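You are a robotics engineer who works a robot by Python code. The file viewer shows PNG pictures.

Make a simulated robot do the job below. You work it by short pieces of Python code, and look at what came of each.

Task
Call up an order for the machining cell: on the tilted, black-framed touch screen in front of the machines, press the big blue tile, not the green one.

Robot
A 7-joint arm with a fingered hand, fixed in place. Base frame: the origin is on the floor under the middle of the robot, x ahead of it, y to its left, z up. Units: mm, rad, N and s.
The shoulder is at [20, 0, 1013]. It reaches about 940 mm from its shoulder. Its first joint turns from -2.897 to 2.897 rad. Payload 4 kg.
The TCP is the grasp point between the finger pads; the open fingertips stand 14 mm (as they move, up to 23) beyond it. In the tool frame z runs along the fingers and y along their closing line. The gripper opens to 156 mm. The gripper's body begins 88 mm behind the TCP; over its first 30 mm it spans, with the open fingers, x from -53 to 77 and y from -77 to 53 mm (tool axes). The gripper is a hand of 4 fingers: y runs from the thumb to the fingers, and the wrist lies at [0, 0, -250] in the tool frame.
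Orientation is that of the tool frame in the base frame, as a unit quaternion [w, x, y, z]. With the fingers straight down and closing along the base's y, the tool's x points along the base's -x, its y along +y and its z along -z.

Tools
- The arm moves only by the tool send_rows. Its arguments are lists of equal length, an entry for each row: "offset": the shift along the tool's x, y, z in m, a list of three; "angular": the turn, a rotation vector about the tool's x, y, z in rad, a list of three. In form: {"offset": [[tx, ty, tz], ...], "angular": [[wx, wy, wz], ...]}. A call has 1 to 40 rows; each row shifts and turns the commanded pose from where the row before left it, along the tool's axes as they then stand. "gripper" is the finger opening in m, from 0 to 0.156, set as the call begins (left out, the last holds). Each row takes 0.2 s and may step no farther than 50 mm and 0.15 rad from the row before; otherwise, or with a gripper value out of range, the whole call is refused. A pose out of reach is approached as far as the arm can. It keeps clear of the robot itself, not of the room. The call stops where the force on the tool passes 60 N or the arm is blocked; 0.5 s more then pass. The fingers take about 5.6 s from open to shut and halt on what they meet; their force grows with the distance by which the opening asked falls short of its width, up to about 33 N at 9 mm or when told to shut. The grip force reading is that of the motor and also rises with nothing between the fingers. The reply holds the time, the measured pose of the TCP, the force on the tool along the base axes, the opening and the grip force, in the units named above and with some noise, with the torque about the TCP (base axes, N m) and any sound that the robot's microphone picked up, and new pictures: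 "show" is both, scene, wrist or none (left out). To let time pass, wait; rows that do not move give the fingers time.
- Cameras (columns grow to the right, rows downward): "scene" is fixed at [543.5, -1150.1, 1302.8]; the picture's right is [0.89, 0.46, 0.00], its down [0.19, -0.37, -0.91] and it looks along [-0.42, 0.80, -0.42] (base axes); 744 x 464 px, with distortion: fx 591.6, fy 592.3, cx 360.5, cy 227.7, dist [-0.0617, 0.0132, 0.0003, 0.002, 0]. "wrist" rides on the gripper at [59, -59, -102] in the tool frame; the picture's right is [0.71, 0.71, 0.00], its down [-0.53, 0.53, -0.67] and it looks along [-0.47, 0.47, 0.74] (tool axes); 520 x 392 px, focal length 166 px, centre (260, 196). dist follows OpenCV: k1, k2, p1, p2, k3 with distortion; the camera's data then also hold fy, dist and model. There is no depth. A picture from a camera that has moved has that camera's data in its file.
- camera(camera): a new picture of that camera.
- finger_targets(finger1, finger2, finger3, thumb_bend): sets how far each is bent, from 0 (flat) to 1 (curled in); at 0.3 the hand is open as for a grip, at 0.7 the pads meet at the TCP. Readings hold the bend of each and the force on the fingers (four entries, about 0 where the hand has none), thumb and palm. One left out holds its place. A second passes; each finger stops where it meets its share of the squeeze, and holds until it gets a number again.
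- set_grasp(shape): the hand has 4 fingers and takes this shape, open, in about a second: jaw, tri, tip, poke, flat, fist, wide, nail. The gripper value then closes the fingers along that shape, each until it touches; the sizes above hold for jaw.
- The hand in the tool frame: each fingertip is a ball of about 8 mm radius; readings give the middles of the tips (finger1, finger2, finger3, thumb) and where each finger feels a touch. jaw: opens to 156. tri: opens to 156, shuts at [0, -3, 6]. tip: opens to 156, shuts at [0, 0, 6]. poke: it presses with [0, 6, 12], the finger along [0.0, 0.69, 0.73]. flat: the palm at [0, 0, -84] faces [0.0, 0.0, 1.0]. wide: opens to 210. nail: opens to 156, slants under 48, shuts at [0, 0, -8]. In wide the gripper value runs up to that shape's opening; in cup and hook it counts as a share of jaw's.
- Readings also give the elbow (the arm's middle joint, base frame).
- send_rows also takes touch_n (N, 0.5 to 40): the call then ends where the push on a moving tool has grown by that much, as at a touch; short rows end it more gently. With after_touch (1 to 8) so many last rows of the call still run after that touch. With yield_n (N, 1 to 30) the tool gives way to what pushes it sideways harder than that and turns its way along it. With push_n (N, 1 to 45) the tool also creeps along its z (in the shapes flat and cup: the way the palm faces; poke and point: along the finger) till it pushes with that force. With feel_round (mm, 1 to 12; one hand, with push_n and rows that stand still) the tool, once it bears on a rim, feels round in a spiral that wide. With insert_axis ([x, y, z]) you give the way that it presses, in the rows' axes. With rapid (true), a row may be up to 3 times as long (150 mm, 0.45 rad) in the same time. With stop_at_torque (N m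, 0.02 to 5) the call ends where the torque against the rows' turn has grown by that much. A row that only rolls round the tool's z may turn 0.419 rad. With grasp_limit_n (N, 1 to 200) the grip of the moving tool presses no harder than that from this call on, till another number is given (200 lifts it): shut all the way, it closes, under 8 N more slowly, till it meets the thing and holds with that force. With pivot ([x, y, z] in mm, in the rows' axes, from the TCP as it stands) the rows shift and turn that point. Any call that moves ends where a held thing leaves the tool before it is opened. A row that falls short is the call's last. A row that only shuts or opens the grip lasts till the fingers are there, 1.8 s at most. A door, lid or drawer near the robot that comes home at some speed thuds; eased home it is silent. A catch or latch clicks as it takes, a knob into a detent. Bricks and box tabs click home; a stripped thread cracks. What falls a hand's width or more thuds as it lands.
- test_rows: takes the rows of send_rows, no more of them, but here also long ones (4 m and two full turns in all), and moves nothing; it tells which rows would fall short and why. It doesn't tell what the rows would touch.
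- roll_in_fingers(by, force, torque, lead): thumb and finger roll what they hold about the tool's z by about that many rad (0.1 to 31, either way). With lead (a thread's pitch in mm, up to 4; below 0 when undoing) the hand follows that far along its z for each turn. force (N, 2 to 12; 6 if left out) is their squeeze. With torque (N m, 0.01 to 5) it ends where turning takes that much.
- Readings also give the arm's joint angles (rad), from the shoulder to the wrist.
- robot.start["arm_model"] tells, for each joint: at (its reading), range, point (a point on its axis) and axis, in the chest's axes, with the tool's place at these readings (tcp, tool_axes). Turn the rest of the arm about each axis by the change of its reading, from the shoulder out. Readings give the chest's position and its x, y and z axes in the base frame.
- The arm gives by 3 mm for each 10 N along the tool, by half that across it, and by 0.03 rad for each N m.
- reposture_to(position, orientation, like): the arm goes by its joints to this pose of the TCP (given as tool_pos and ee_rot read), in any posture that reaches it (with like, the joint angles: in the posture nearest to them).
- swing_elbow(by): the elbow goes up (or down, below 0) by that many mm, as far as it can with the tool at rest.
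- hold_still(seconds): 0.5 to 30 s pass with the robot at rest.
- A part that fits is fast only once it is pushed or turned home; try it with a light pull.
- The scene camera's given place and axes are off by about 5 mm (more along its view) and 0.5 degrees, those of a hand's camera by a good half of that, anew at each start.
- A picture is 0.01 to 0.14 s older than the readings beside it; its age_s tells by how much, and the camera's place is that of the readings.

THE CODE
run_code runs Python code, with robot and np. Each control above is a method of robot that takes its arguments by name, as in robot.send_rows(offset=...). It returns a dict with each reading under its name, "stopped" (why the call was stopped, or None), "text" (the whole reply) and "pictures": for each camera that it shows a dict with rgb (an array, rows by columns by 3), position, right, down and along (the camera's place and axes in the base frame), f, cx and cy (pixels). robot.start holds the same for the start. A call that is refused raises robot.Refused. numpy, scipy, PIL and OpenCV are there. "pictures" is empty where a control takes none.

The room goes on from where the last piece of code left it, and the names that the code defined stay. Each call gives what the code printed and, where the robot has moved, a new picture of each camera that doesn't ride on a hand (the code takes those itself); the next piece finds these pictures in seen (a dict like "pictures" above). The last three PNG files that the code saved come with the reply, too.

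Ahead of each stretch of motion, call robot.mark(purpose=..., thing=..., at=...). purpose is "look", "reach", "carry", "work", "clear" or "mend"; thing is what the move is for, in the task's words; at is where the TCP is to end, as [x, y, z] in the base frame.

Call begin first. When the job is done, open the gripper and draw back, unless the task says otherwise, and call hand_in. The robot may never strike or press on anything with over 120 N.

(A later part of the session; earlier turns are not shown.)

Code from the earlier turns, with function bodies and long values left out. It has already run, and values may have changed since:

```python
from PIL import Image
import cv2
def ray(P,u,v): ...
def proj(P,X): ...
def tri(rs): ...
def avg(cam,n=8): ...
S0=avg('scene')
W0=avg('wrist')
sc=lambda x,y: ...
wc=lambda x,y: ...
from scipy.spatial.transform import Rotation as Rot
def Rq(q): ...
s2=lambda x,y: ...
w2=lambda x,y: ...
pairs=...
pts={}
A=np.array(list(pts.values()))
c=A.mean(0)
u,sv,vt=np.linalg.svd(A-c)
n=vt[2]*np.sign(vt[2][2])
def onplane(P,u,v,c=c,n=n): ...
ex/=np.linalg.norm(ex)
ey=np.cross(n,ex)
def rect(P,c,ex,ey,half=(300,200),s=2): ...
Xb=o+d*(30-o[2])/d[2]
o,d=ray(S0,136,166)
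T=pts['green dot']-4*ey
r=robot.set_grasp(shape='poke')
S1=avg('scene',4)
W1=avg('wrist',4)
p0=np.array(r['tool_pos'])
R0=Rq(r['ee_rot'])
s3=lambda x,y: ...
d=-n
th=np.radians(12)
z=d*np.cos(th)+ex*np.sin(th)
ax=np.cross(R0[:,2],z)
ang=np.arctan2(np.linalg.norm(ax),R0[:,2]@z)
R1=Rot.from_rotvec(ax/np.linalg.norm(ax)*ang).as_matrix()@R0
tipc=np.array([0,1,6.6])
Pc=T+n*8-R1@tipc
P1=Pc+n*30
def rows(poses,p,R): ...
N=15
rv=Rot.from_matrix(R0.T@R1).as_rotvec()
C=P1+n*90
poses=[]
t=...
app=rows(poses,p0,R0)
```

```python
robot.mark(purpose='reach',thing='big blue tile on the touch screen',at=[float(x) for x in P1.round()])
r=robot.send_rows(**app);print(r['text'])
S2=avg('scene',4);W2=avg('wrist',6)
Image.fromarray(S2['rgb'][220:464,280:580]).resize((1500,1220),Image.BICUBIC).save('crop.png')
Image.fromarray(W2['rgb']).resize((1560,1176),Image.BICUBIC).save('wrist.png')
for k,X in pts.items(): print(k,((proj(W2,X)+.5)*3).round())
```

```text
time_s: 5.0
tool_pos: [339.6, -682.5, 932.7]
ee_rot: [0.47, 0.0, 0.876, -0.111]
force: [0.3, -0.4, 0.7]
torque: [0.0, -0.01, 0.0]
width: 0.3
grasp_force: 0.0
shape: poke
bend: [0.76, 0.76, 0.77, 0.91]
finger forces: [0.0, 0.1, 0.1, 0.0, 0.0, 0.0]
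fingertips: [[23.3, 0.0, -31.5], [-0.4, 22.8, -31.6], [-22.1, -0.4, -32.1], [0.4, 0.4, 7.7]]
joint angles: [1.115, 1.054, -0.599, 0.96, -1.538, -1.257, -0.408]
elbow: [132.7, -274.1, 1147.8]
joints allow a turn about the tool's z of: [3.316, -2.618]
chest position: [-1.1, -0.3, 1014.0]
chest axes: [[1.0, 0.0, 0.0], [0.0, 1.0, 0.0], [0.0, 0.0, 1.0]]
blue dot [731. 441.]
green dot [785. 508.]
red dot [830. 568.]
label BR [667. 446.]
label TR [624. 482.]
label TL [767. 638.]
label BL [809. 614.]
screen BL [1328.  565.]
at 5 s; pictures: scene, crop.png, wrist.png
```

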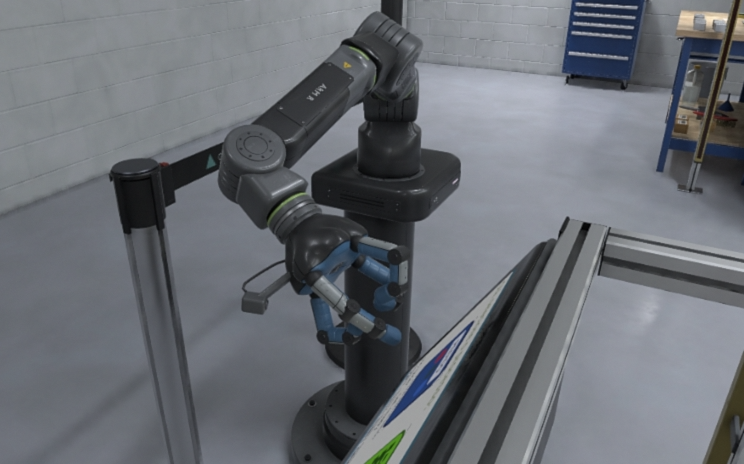

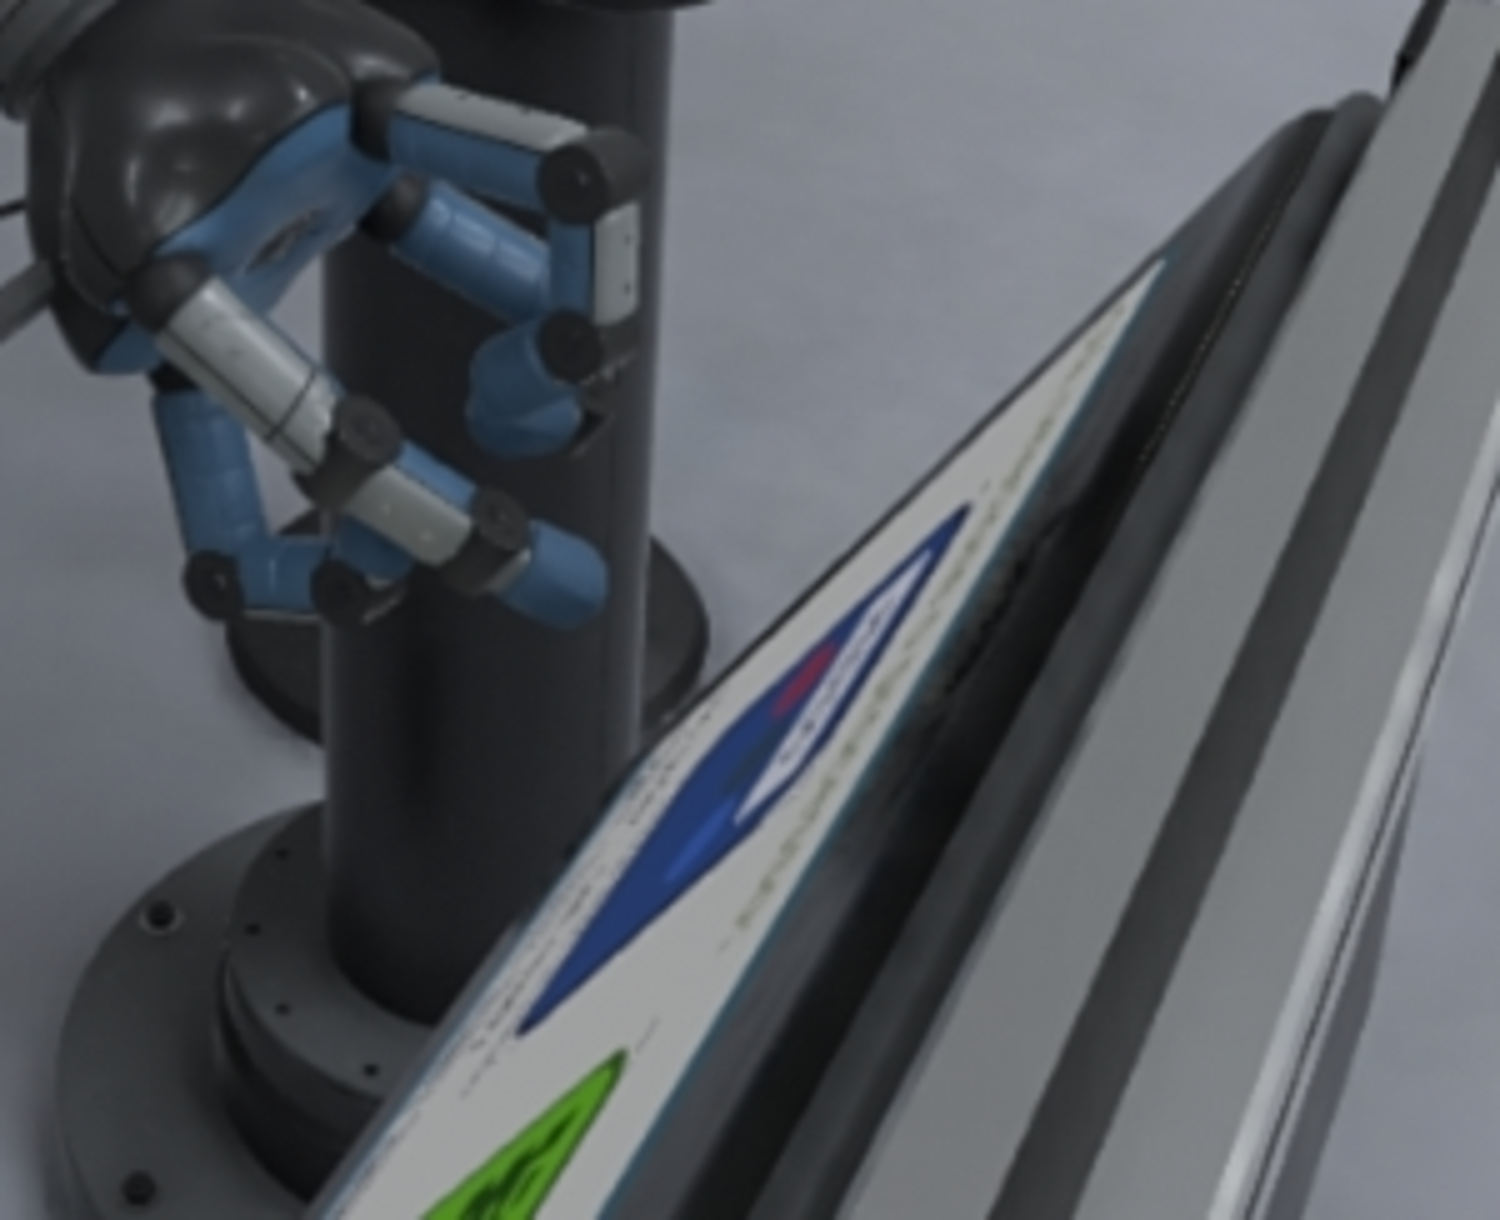

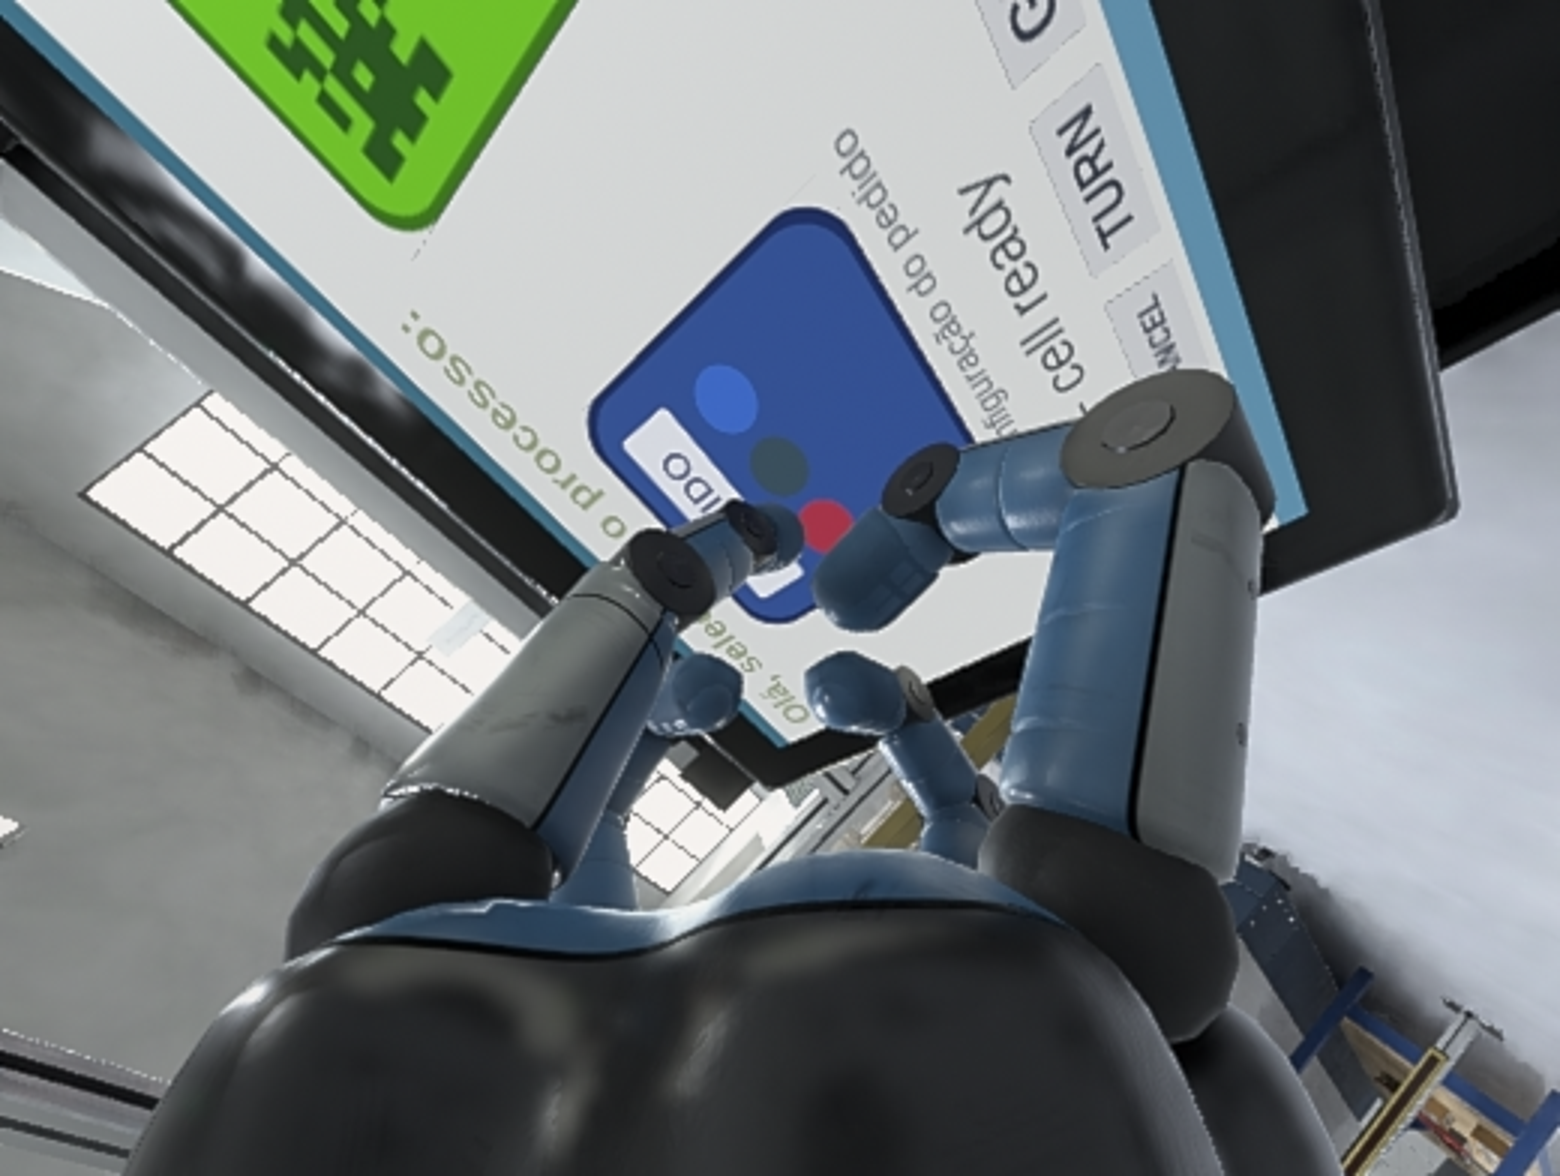

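```python
new={'blue dot':wc(726,399),'green dot':wc(779,466),'red dot':wc(826,526),'label BR':wc(664,406),'label TR':wc(621,443),'screen BL':wc(1308,512)}
p2={}
for k,b in new.items():
    X,e=tri([ray(W0,*pairs[k][1]),ray(W2,*b)]);p2[k]=X
    print(k,X.round(1),np.round(e,1),(X-pts[k]).round(1),((X-pts[k])@n).round(1))
X,e=tri([ray(W1,*wc(305,684)),ray(W2,*wc(781,748))]);p2['screen TL']=X;print(X,e)
A=np.array(list(p2.values()));u,sv,vt=np.linalg.svd(A-A.mean(0));print(vt[2],sv)
p=np.array(r['tool_pos']);R=Rq(r['ee_rot']);tip=p+R@tipc
T2=p2['green dot']-4*ey
print('tip to tile: along',(T2-tip)@d-8,'ex',(T2-tip)@ex,'ey',(T2-tip)@ey)
print('tip in scene crop',(proj(S2,tip)+.5-[280,220])*5)
```

```text
blue dot [ 393.7 -720.9  900.4] [1. 1.] [ 14.8  -9.2 -11.9] -18.8
green dot [ 393.8 -691.9  900.2] [1. 1.] [ 14.9  -8.1 -12.3] -19.1
red dot [ 393.2 -663.2  900.7] [0.6 0.6] [ 14.2  -7.1 -12.8] -18.8
label BR [ 403.4 -732.3  916.8] [1. 1.] [ 13.9  -9.4 -10.8] -17.5
label TR [ 415.1 -732.8  935.7] [1.1 1.1] [14.1 -9.4 -9.9] -17.1
screen BL [ 322.1 -573.3  785.5] [0.1 0.1] [ 13.5  -3.  -20.1] -22.2
[ 443.77539578 -572.28278506  979.6476564 ] [0.843103740231754, 0.8431037402316308]
[ 0.8474794  -0.00391379 -0.53081385] [192.91640546 147.52457742   0.71663072]
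tip to tile: along 48.35539704260263 ex 9.747088520169832 ey -1.799029478864983
tip in scene crop [600.74873527 650.3864374 ]
at 5 s; pictures: none, as the robot has not moved
```

```python
steps=[5]*7+[4,3]+[2]*8
cum=np.cumsum(steps)
poses=[(P1+d*c_+ex*9*min(1,c_/35),R1) for c_ in cum]
robot.mark(purpose='work',thing='big blue tile on the touch screen',at=[float(x) for x in (P1+d*48+ex*9).round()])
r=robot.send_rows(**rows(poses,P1,R1),touch_n=3);print(r['text'])
print('travel',(np.array(r['tool_pos'])-p)@d)
S3=avg('scene',1);W3=avg('wrist',1)
Image.fromarray(S3['rgb'][220:464,280:580]).resize((1500,1220),Image.BICUBIC).save('crop.png')
Image.fromarray(W3['rgb']).resize((1560,1176),Image.BICUBIC).save('wrist.png')
```

```text
time_s: 8.1
tool_pos: [376.2, -692.0, 908.5]
ee_rot: [0.47, 0.0, 0.876, -0.112]
force: [-0.1, 0.5, 0.4]
torque: [-0.03, 0.0, -0.01]
width: 0.3
grasp_force: 0.0
shape: poke
bend: [0.76, 0.76, 0.77, 0.9]
finger forces: [0.1, 0.1, 0.0, 0.1, 1.0, 0.0]
fingertips: [[23.3, 0.0, -31.5], [-0.4, 22.8, -31.6], [-22.1, -0.4, -32.1], [-0.1, -0.4, 6.0]]
touch: [-, -, -, [-4.9, 1.1, 14.0]]
joint angles: [1.103, 1.148, -0.581, 0.838, -1.518, -1.199, -0.358]
elbow: [142.1, -284.8, 1119.2]
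joints allow a turn about the tool's z of: [3.316, -2.618]
chest position: [-1.1, -0.3, 1014.0]
chest axes: [[1.0, 0.0, 0.0], [0.0, 1.0, 0.0], [0.0, 0.0, 1.0]]
heard: click
stopped in row 12: the force on the tool changed by as much as was asked; the commanded pose now lies on the row's line, as far along as the tool got
travel 43.770638484374224
at 8 s; pictures: scene, crop.png, wrist.png
```

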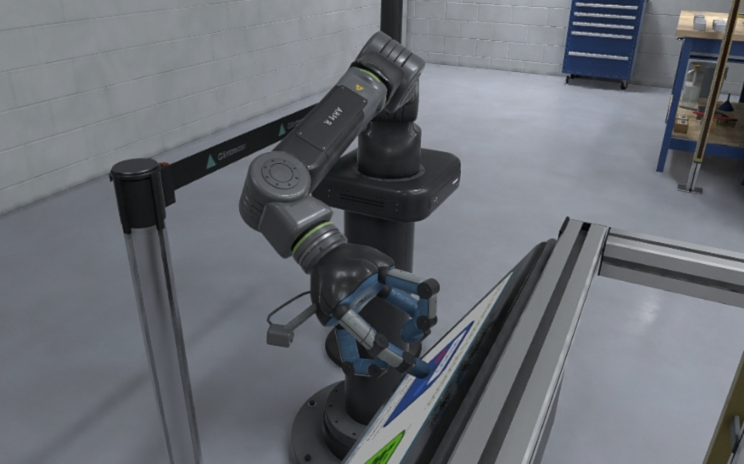

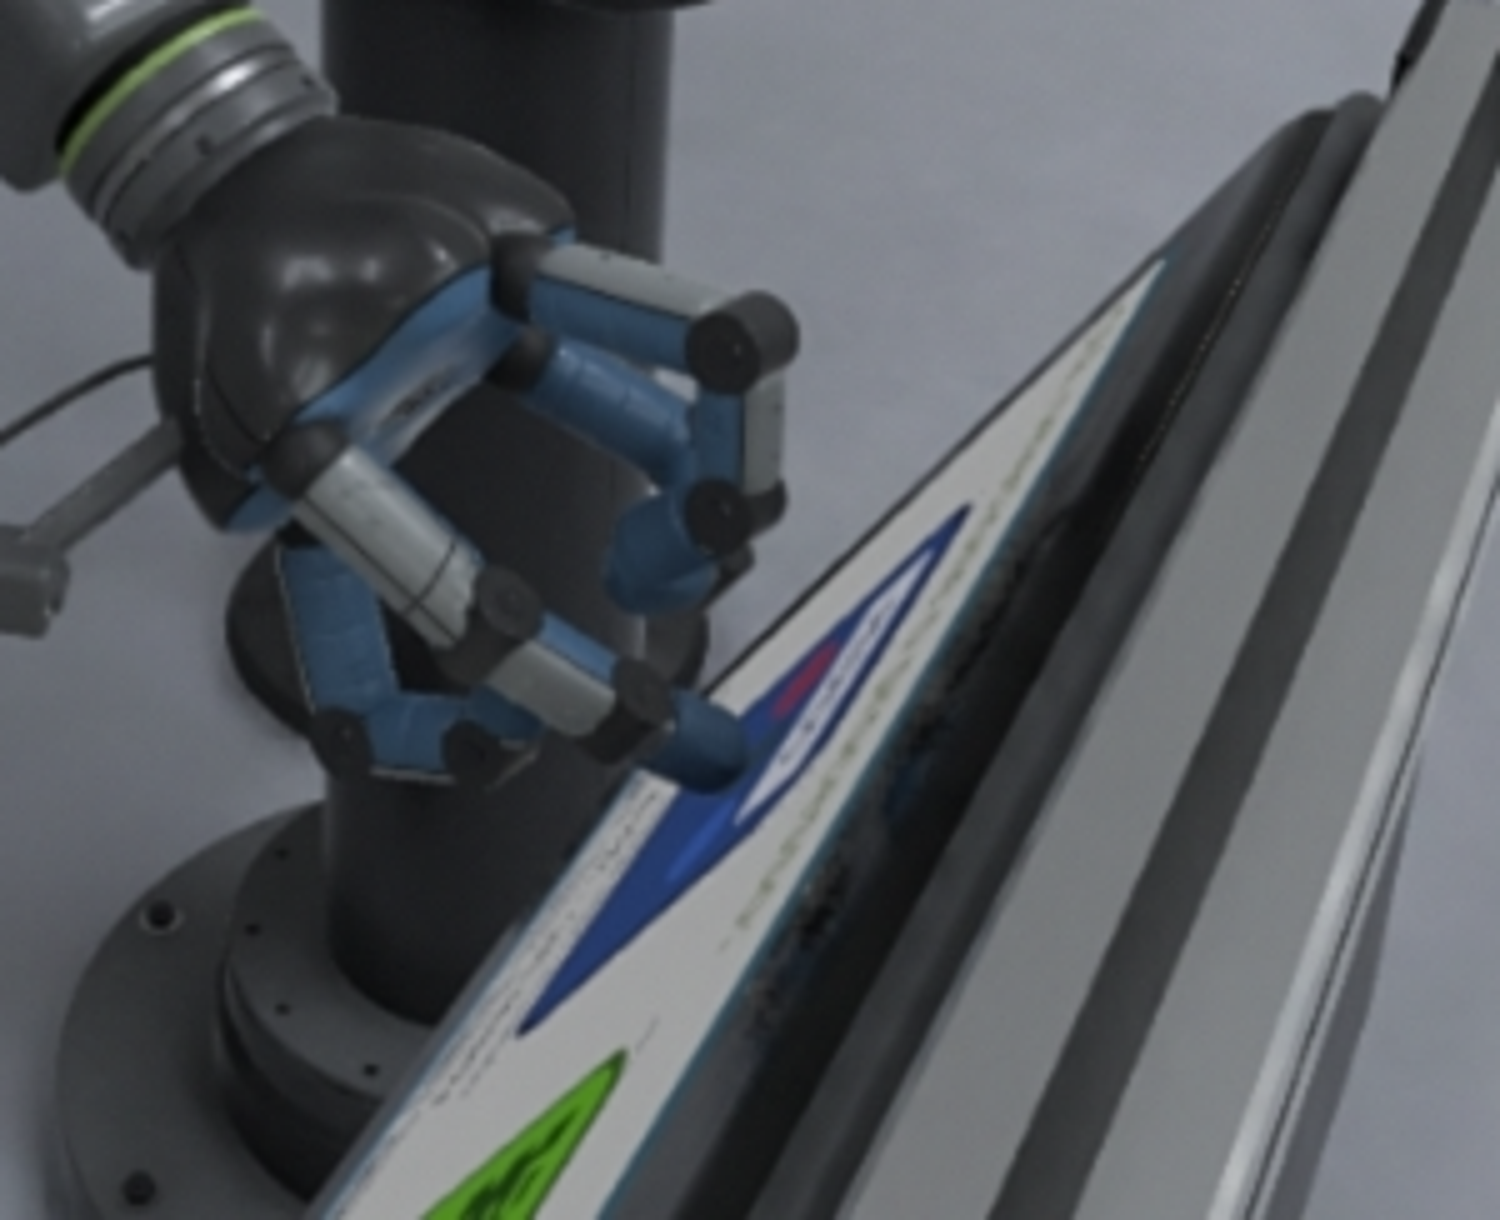

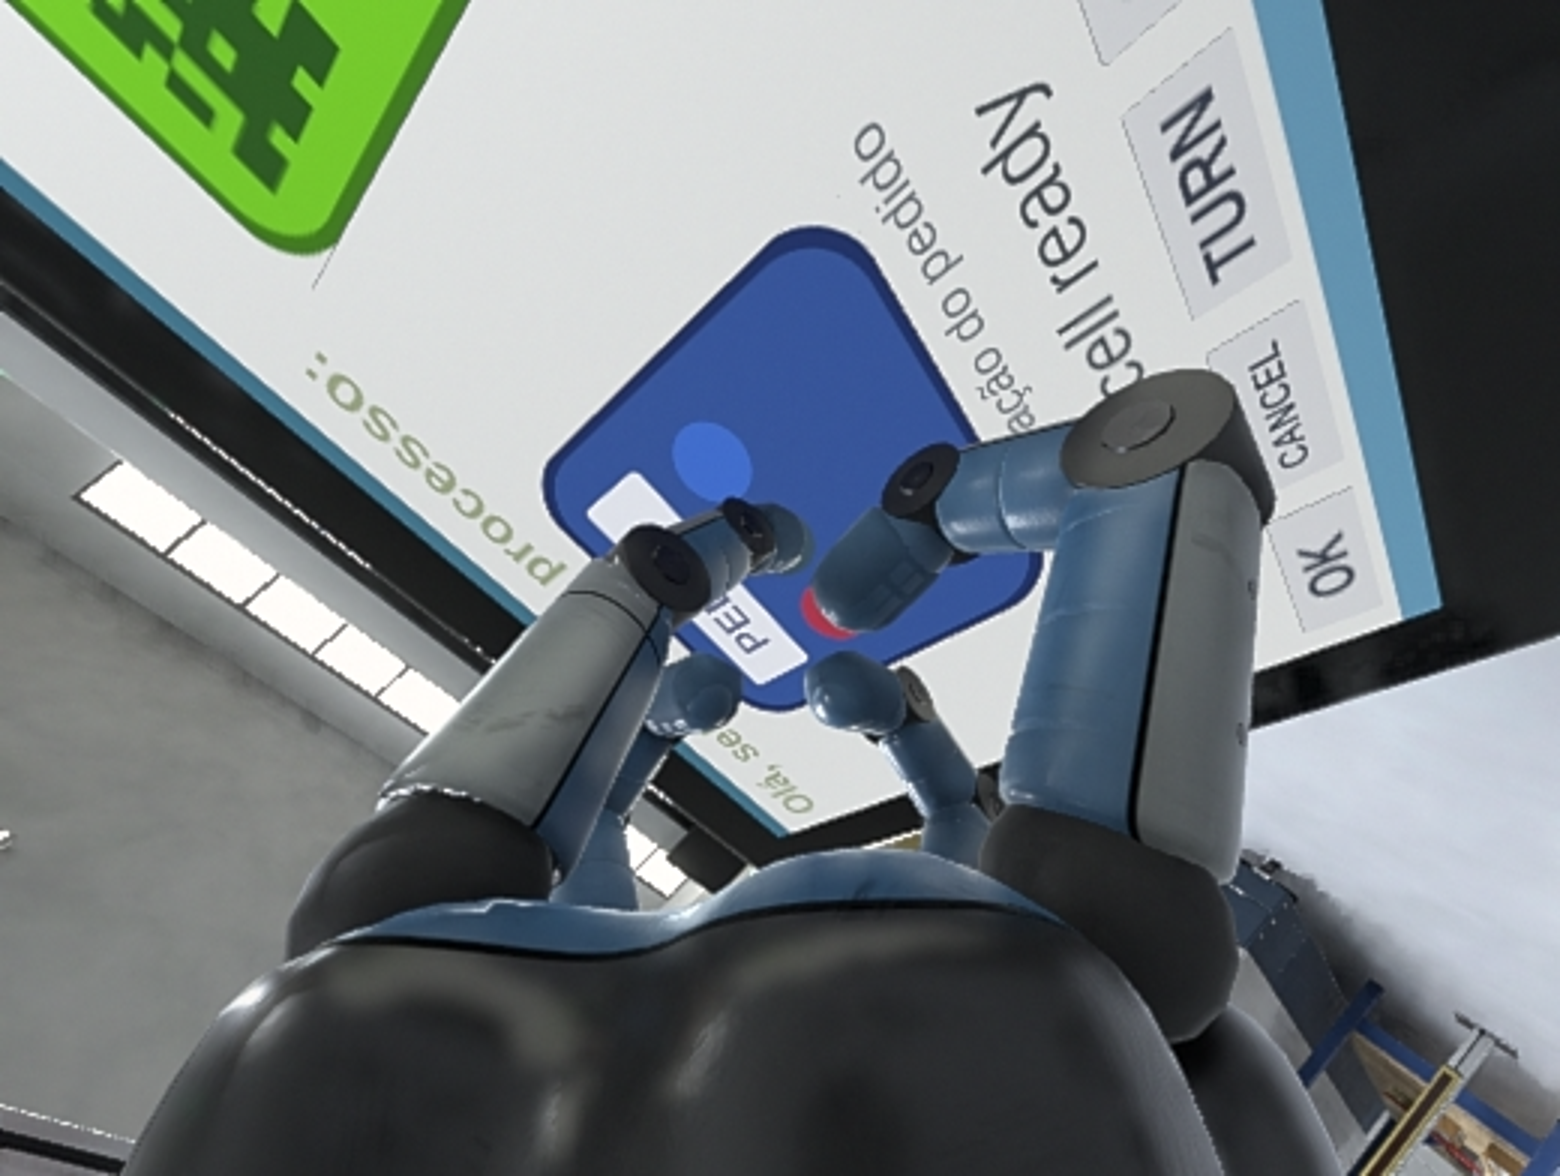

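```python
pc=np.array(r['tool_pos']);Pe=pc+n*160
robot.mark(purpose='clear',thing='big blue tile on the touch screen',at=[float(x) for x in Pe.round()])
N=8
poses=[(pc+(Pe-pc)*(3*(i/N)**2-2*(i/N)**3),R1) for i in range(1,N+1)]
r=robot.send_rows(**rows(poses,pc,R1));print(r['text'])
W4=avg('wrist',4)
Image.fromarray(W4['rgb']).resize((1560,1176),Image.BICUBIC).save('wrist.png')
Image.fromarray(rect(W4,T2,ex,ey)).save('rect.png')
```

```text
time_s: 10.2
tool_pos: [243.5, -693.0, 995.6]
ee_rot: [0.47, 0.0, 0.876, -0.112]
force: [0.5, 1.5, -0.1]
torque: [0.03, 0.0, -0.01]
width: 0.3
grasp_force: 0.1
shape: poke
bend: [0.76, 0.76, 0.77, 0.91]
finger forces: [0.1, 0.1, 0.0, 0.0, 0.1, 0.1]
fingertips: [[23.3, 0.0, -31.5], [-0.4, 22.8, -31.6], [-22.1, -0.4, -32.1], [0.5, -0.2, 7.1]]
joint angles: [1.262, 1.0, -0.649, 0.892, -1.576, -1.436, -0.367]
elbow: [86.4, -282.1, 1161.7]
joints allow a turn about the tool's z of: [3.316, -2.618]
chest position: [-1.1, -0.3, 1014.0]
chest axes: [[1.0, 0.0, 0.0], [0.0, 1.0, 0.0], [0.0, 0.0, 1.0]]
at 10 s; pictures: scene, wrist.png, rect.png
```

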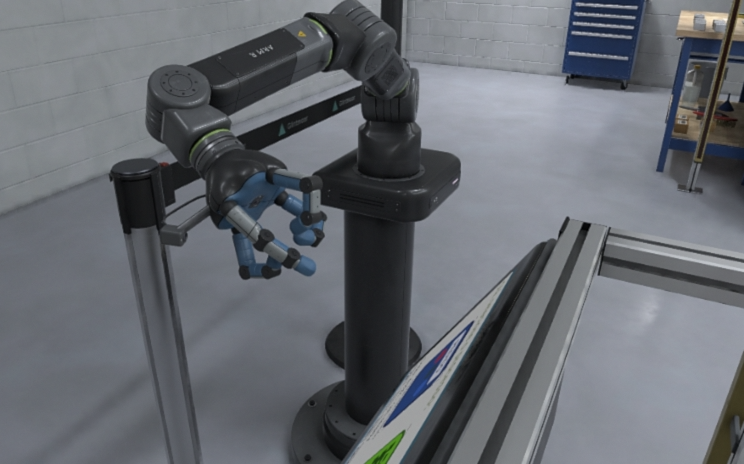

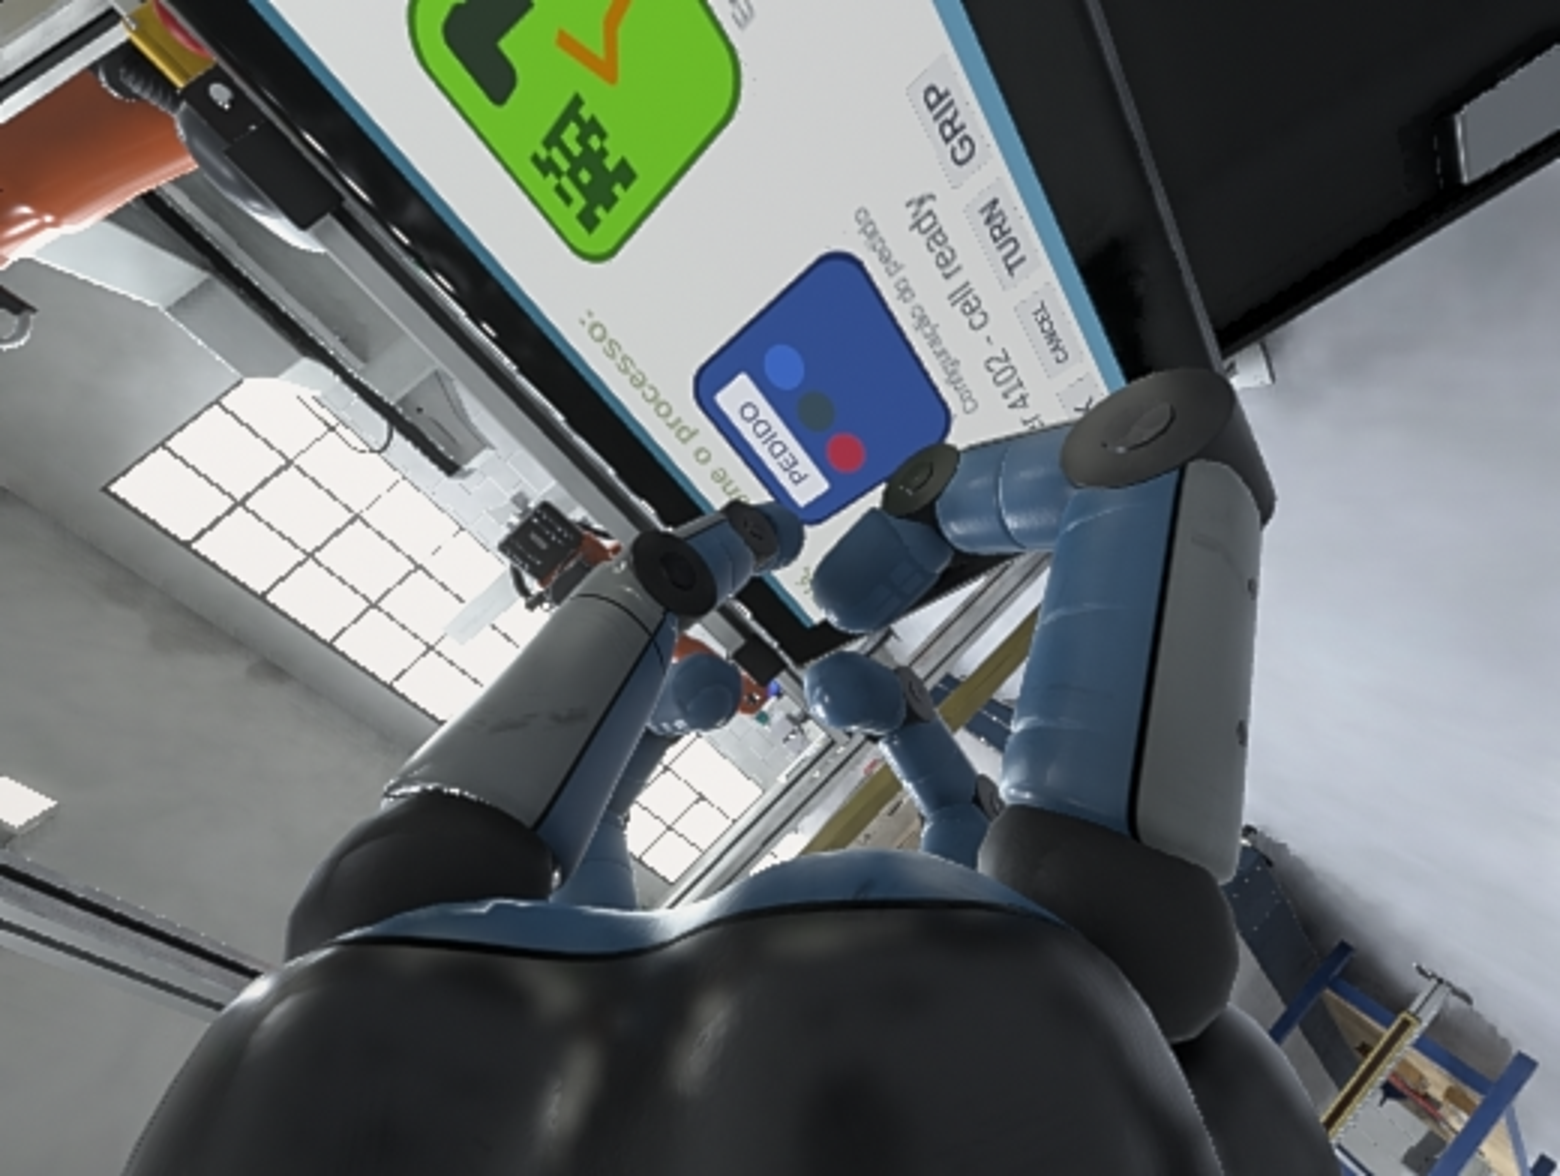

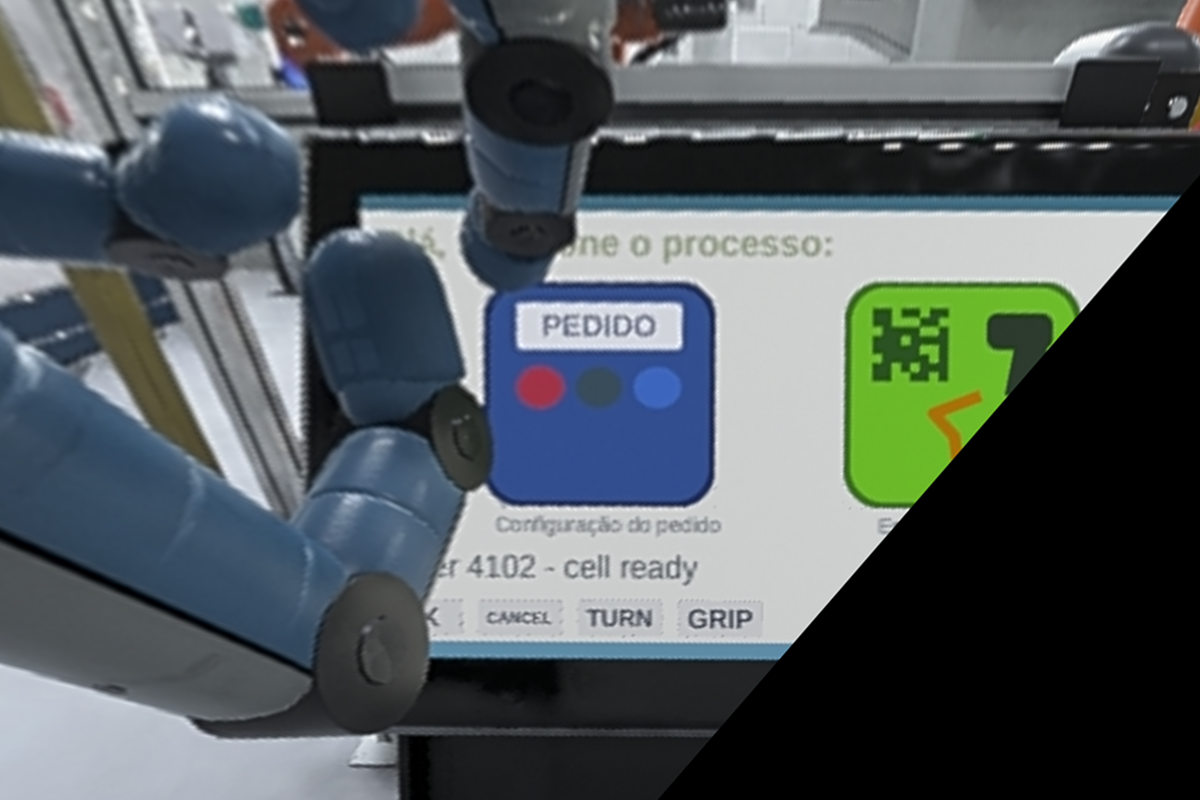

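```python
robot.mark(purpose='clear',thing='big blue tile on the touch screen',at=[float(x) for x in Pe.round()])
r=robot.set_grasp(shape='jaw');print(r['text'])
W5=avg('wrist',4)
Image.fromarray(rect(W5,T2,ex,ey)).save('rect.png')
```

```text
time_s: 11.1
tool_pos: [243.6, -693.0, 995.5]
ee_rot: [0.47, 0.0, 0.876, -0.112]
force: [0.5, -0.5, -0.3]
torque: [0.02, 0.0, -0.01]
width: 154.2
grasp_force: 0.0
shape: jaw
bend: [0.31, 0.31, 0.31, 0.31]
finger forces: [0.0, 0.0, 0.0, 0.0, 0.1, 0.0]
fingertips: [[83.8, -0.4, 7.0], [-0.2, 83.3, 7.0], [-83.0, -0.2, 7.5], [-0.3, -84.9, 8.1]]
joint angles: [1.262, 1.0, -0.649, 0.892, -1.576, -1.438, -0.367]
elbow: [86.4, -282.1, 1161.7]
chest position: [-1.1, -0.3, 1014.0]
chest axes: [[1.0, 0.0, 0.0], [0.0, 1.0, 0.0], [0.0, 0.0, 1.0]]
at 11 s; pictures: scene, rect.png
```

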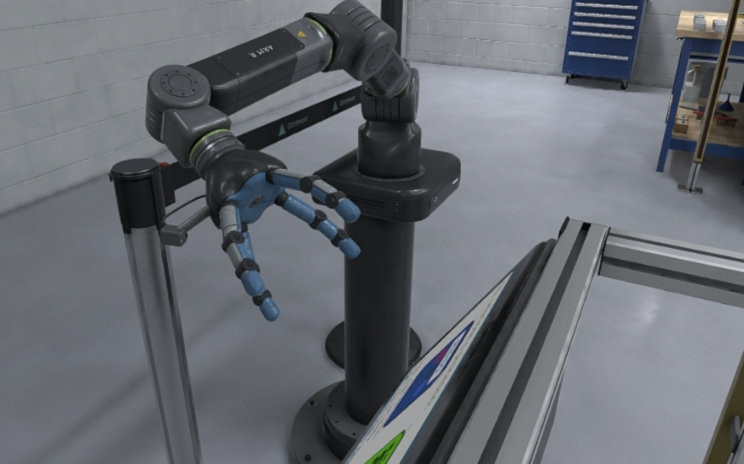

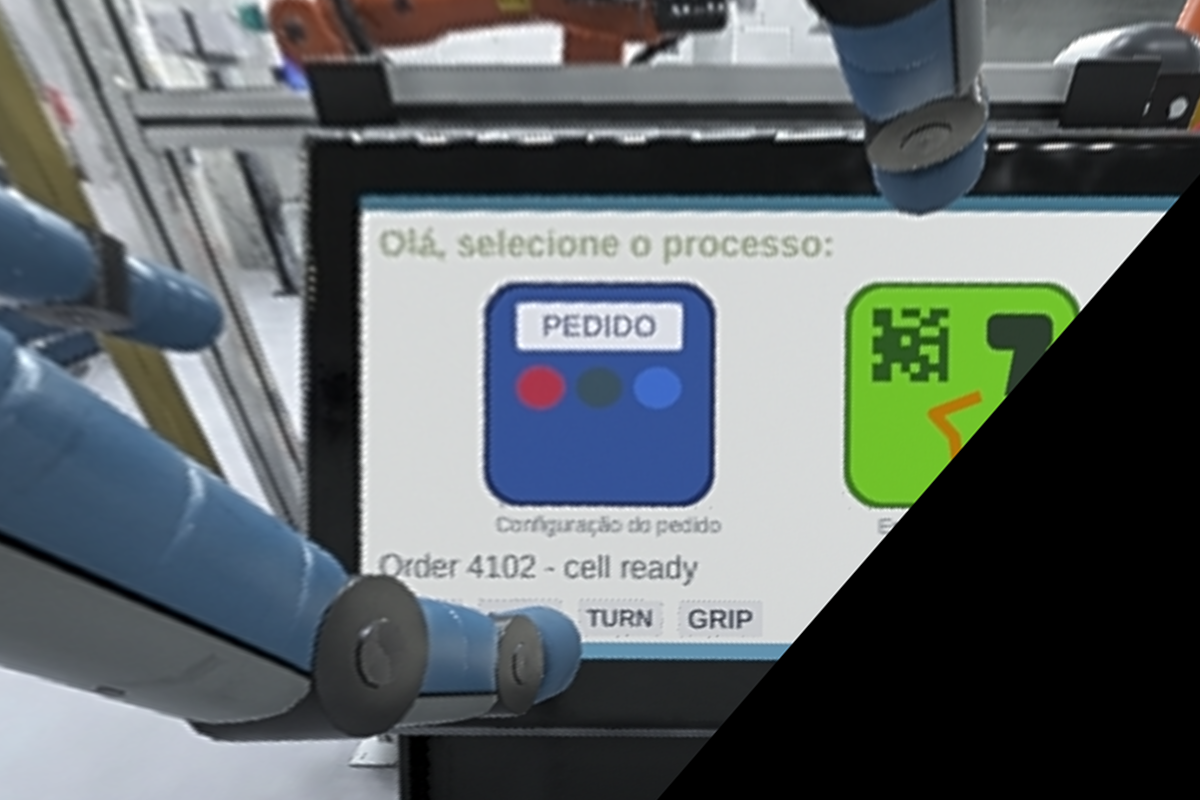

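Request:
hand_in()

```text
Handed in.
```

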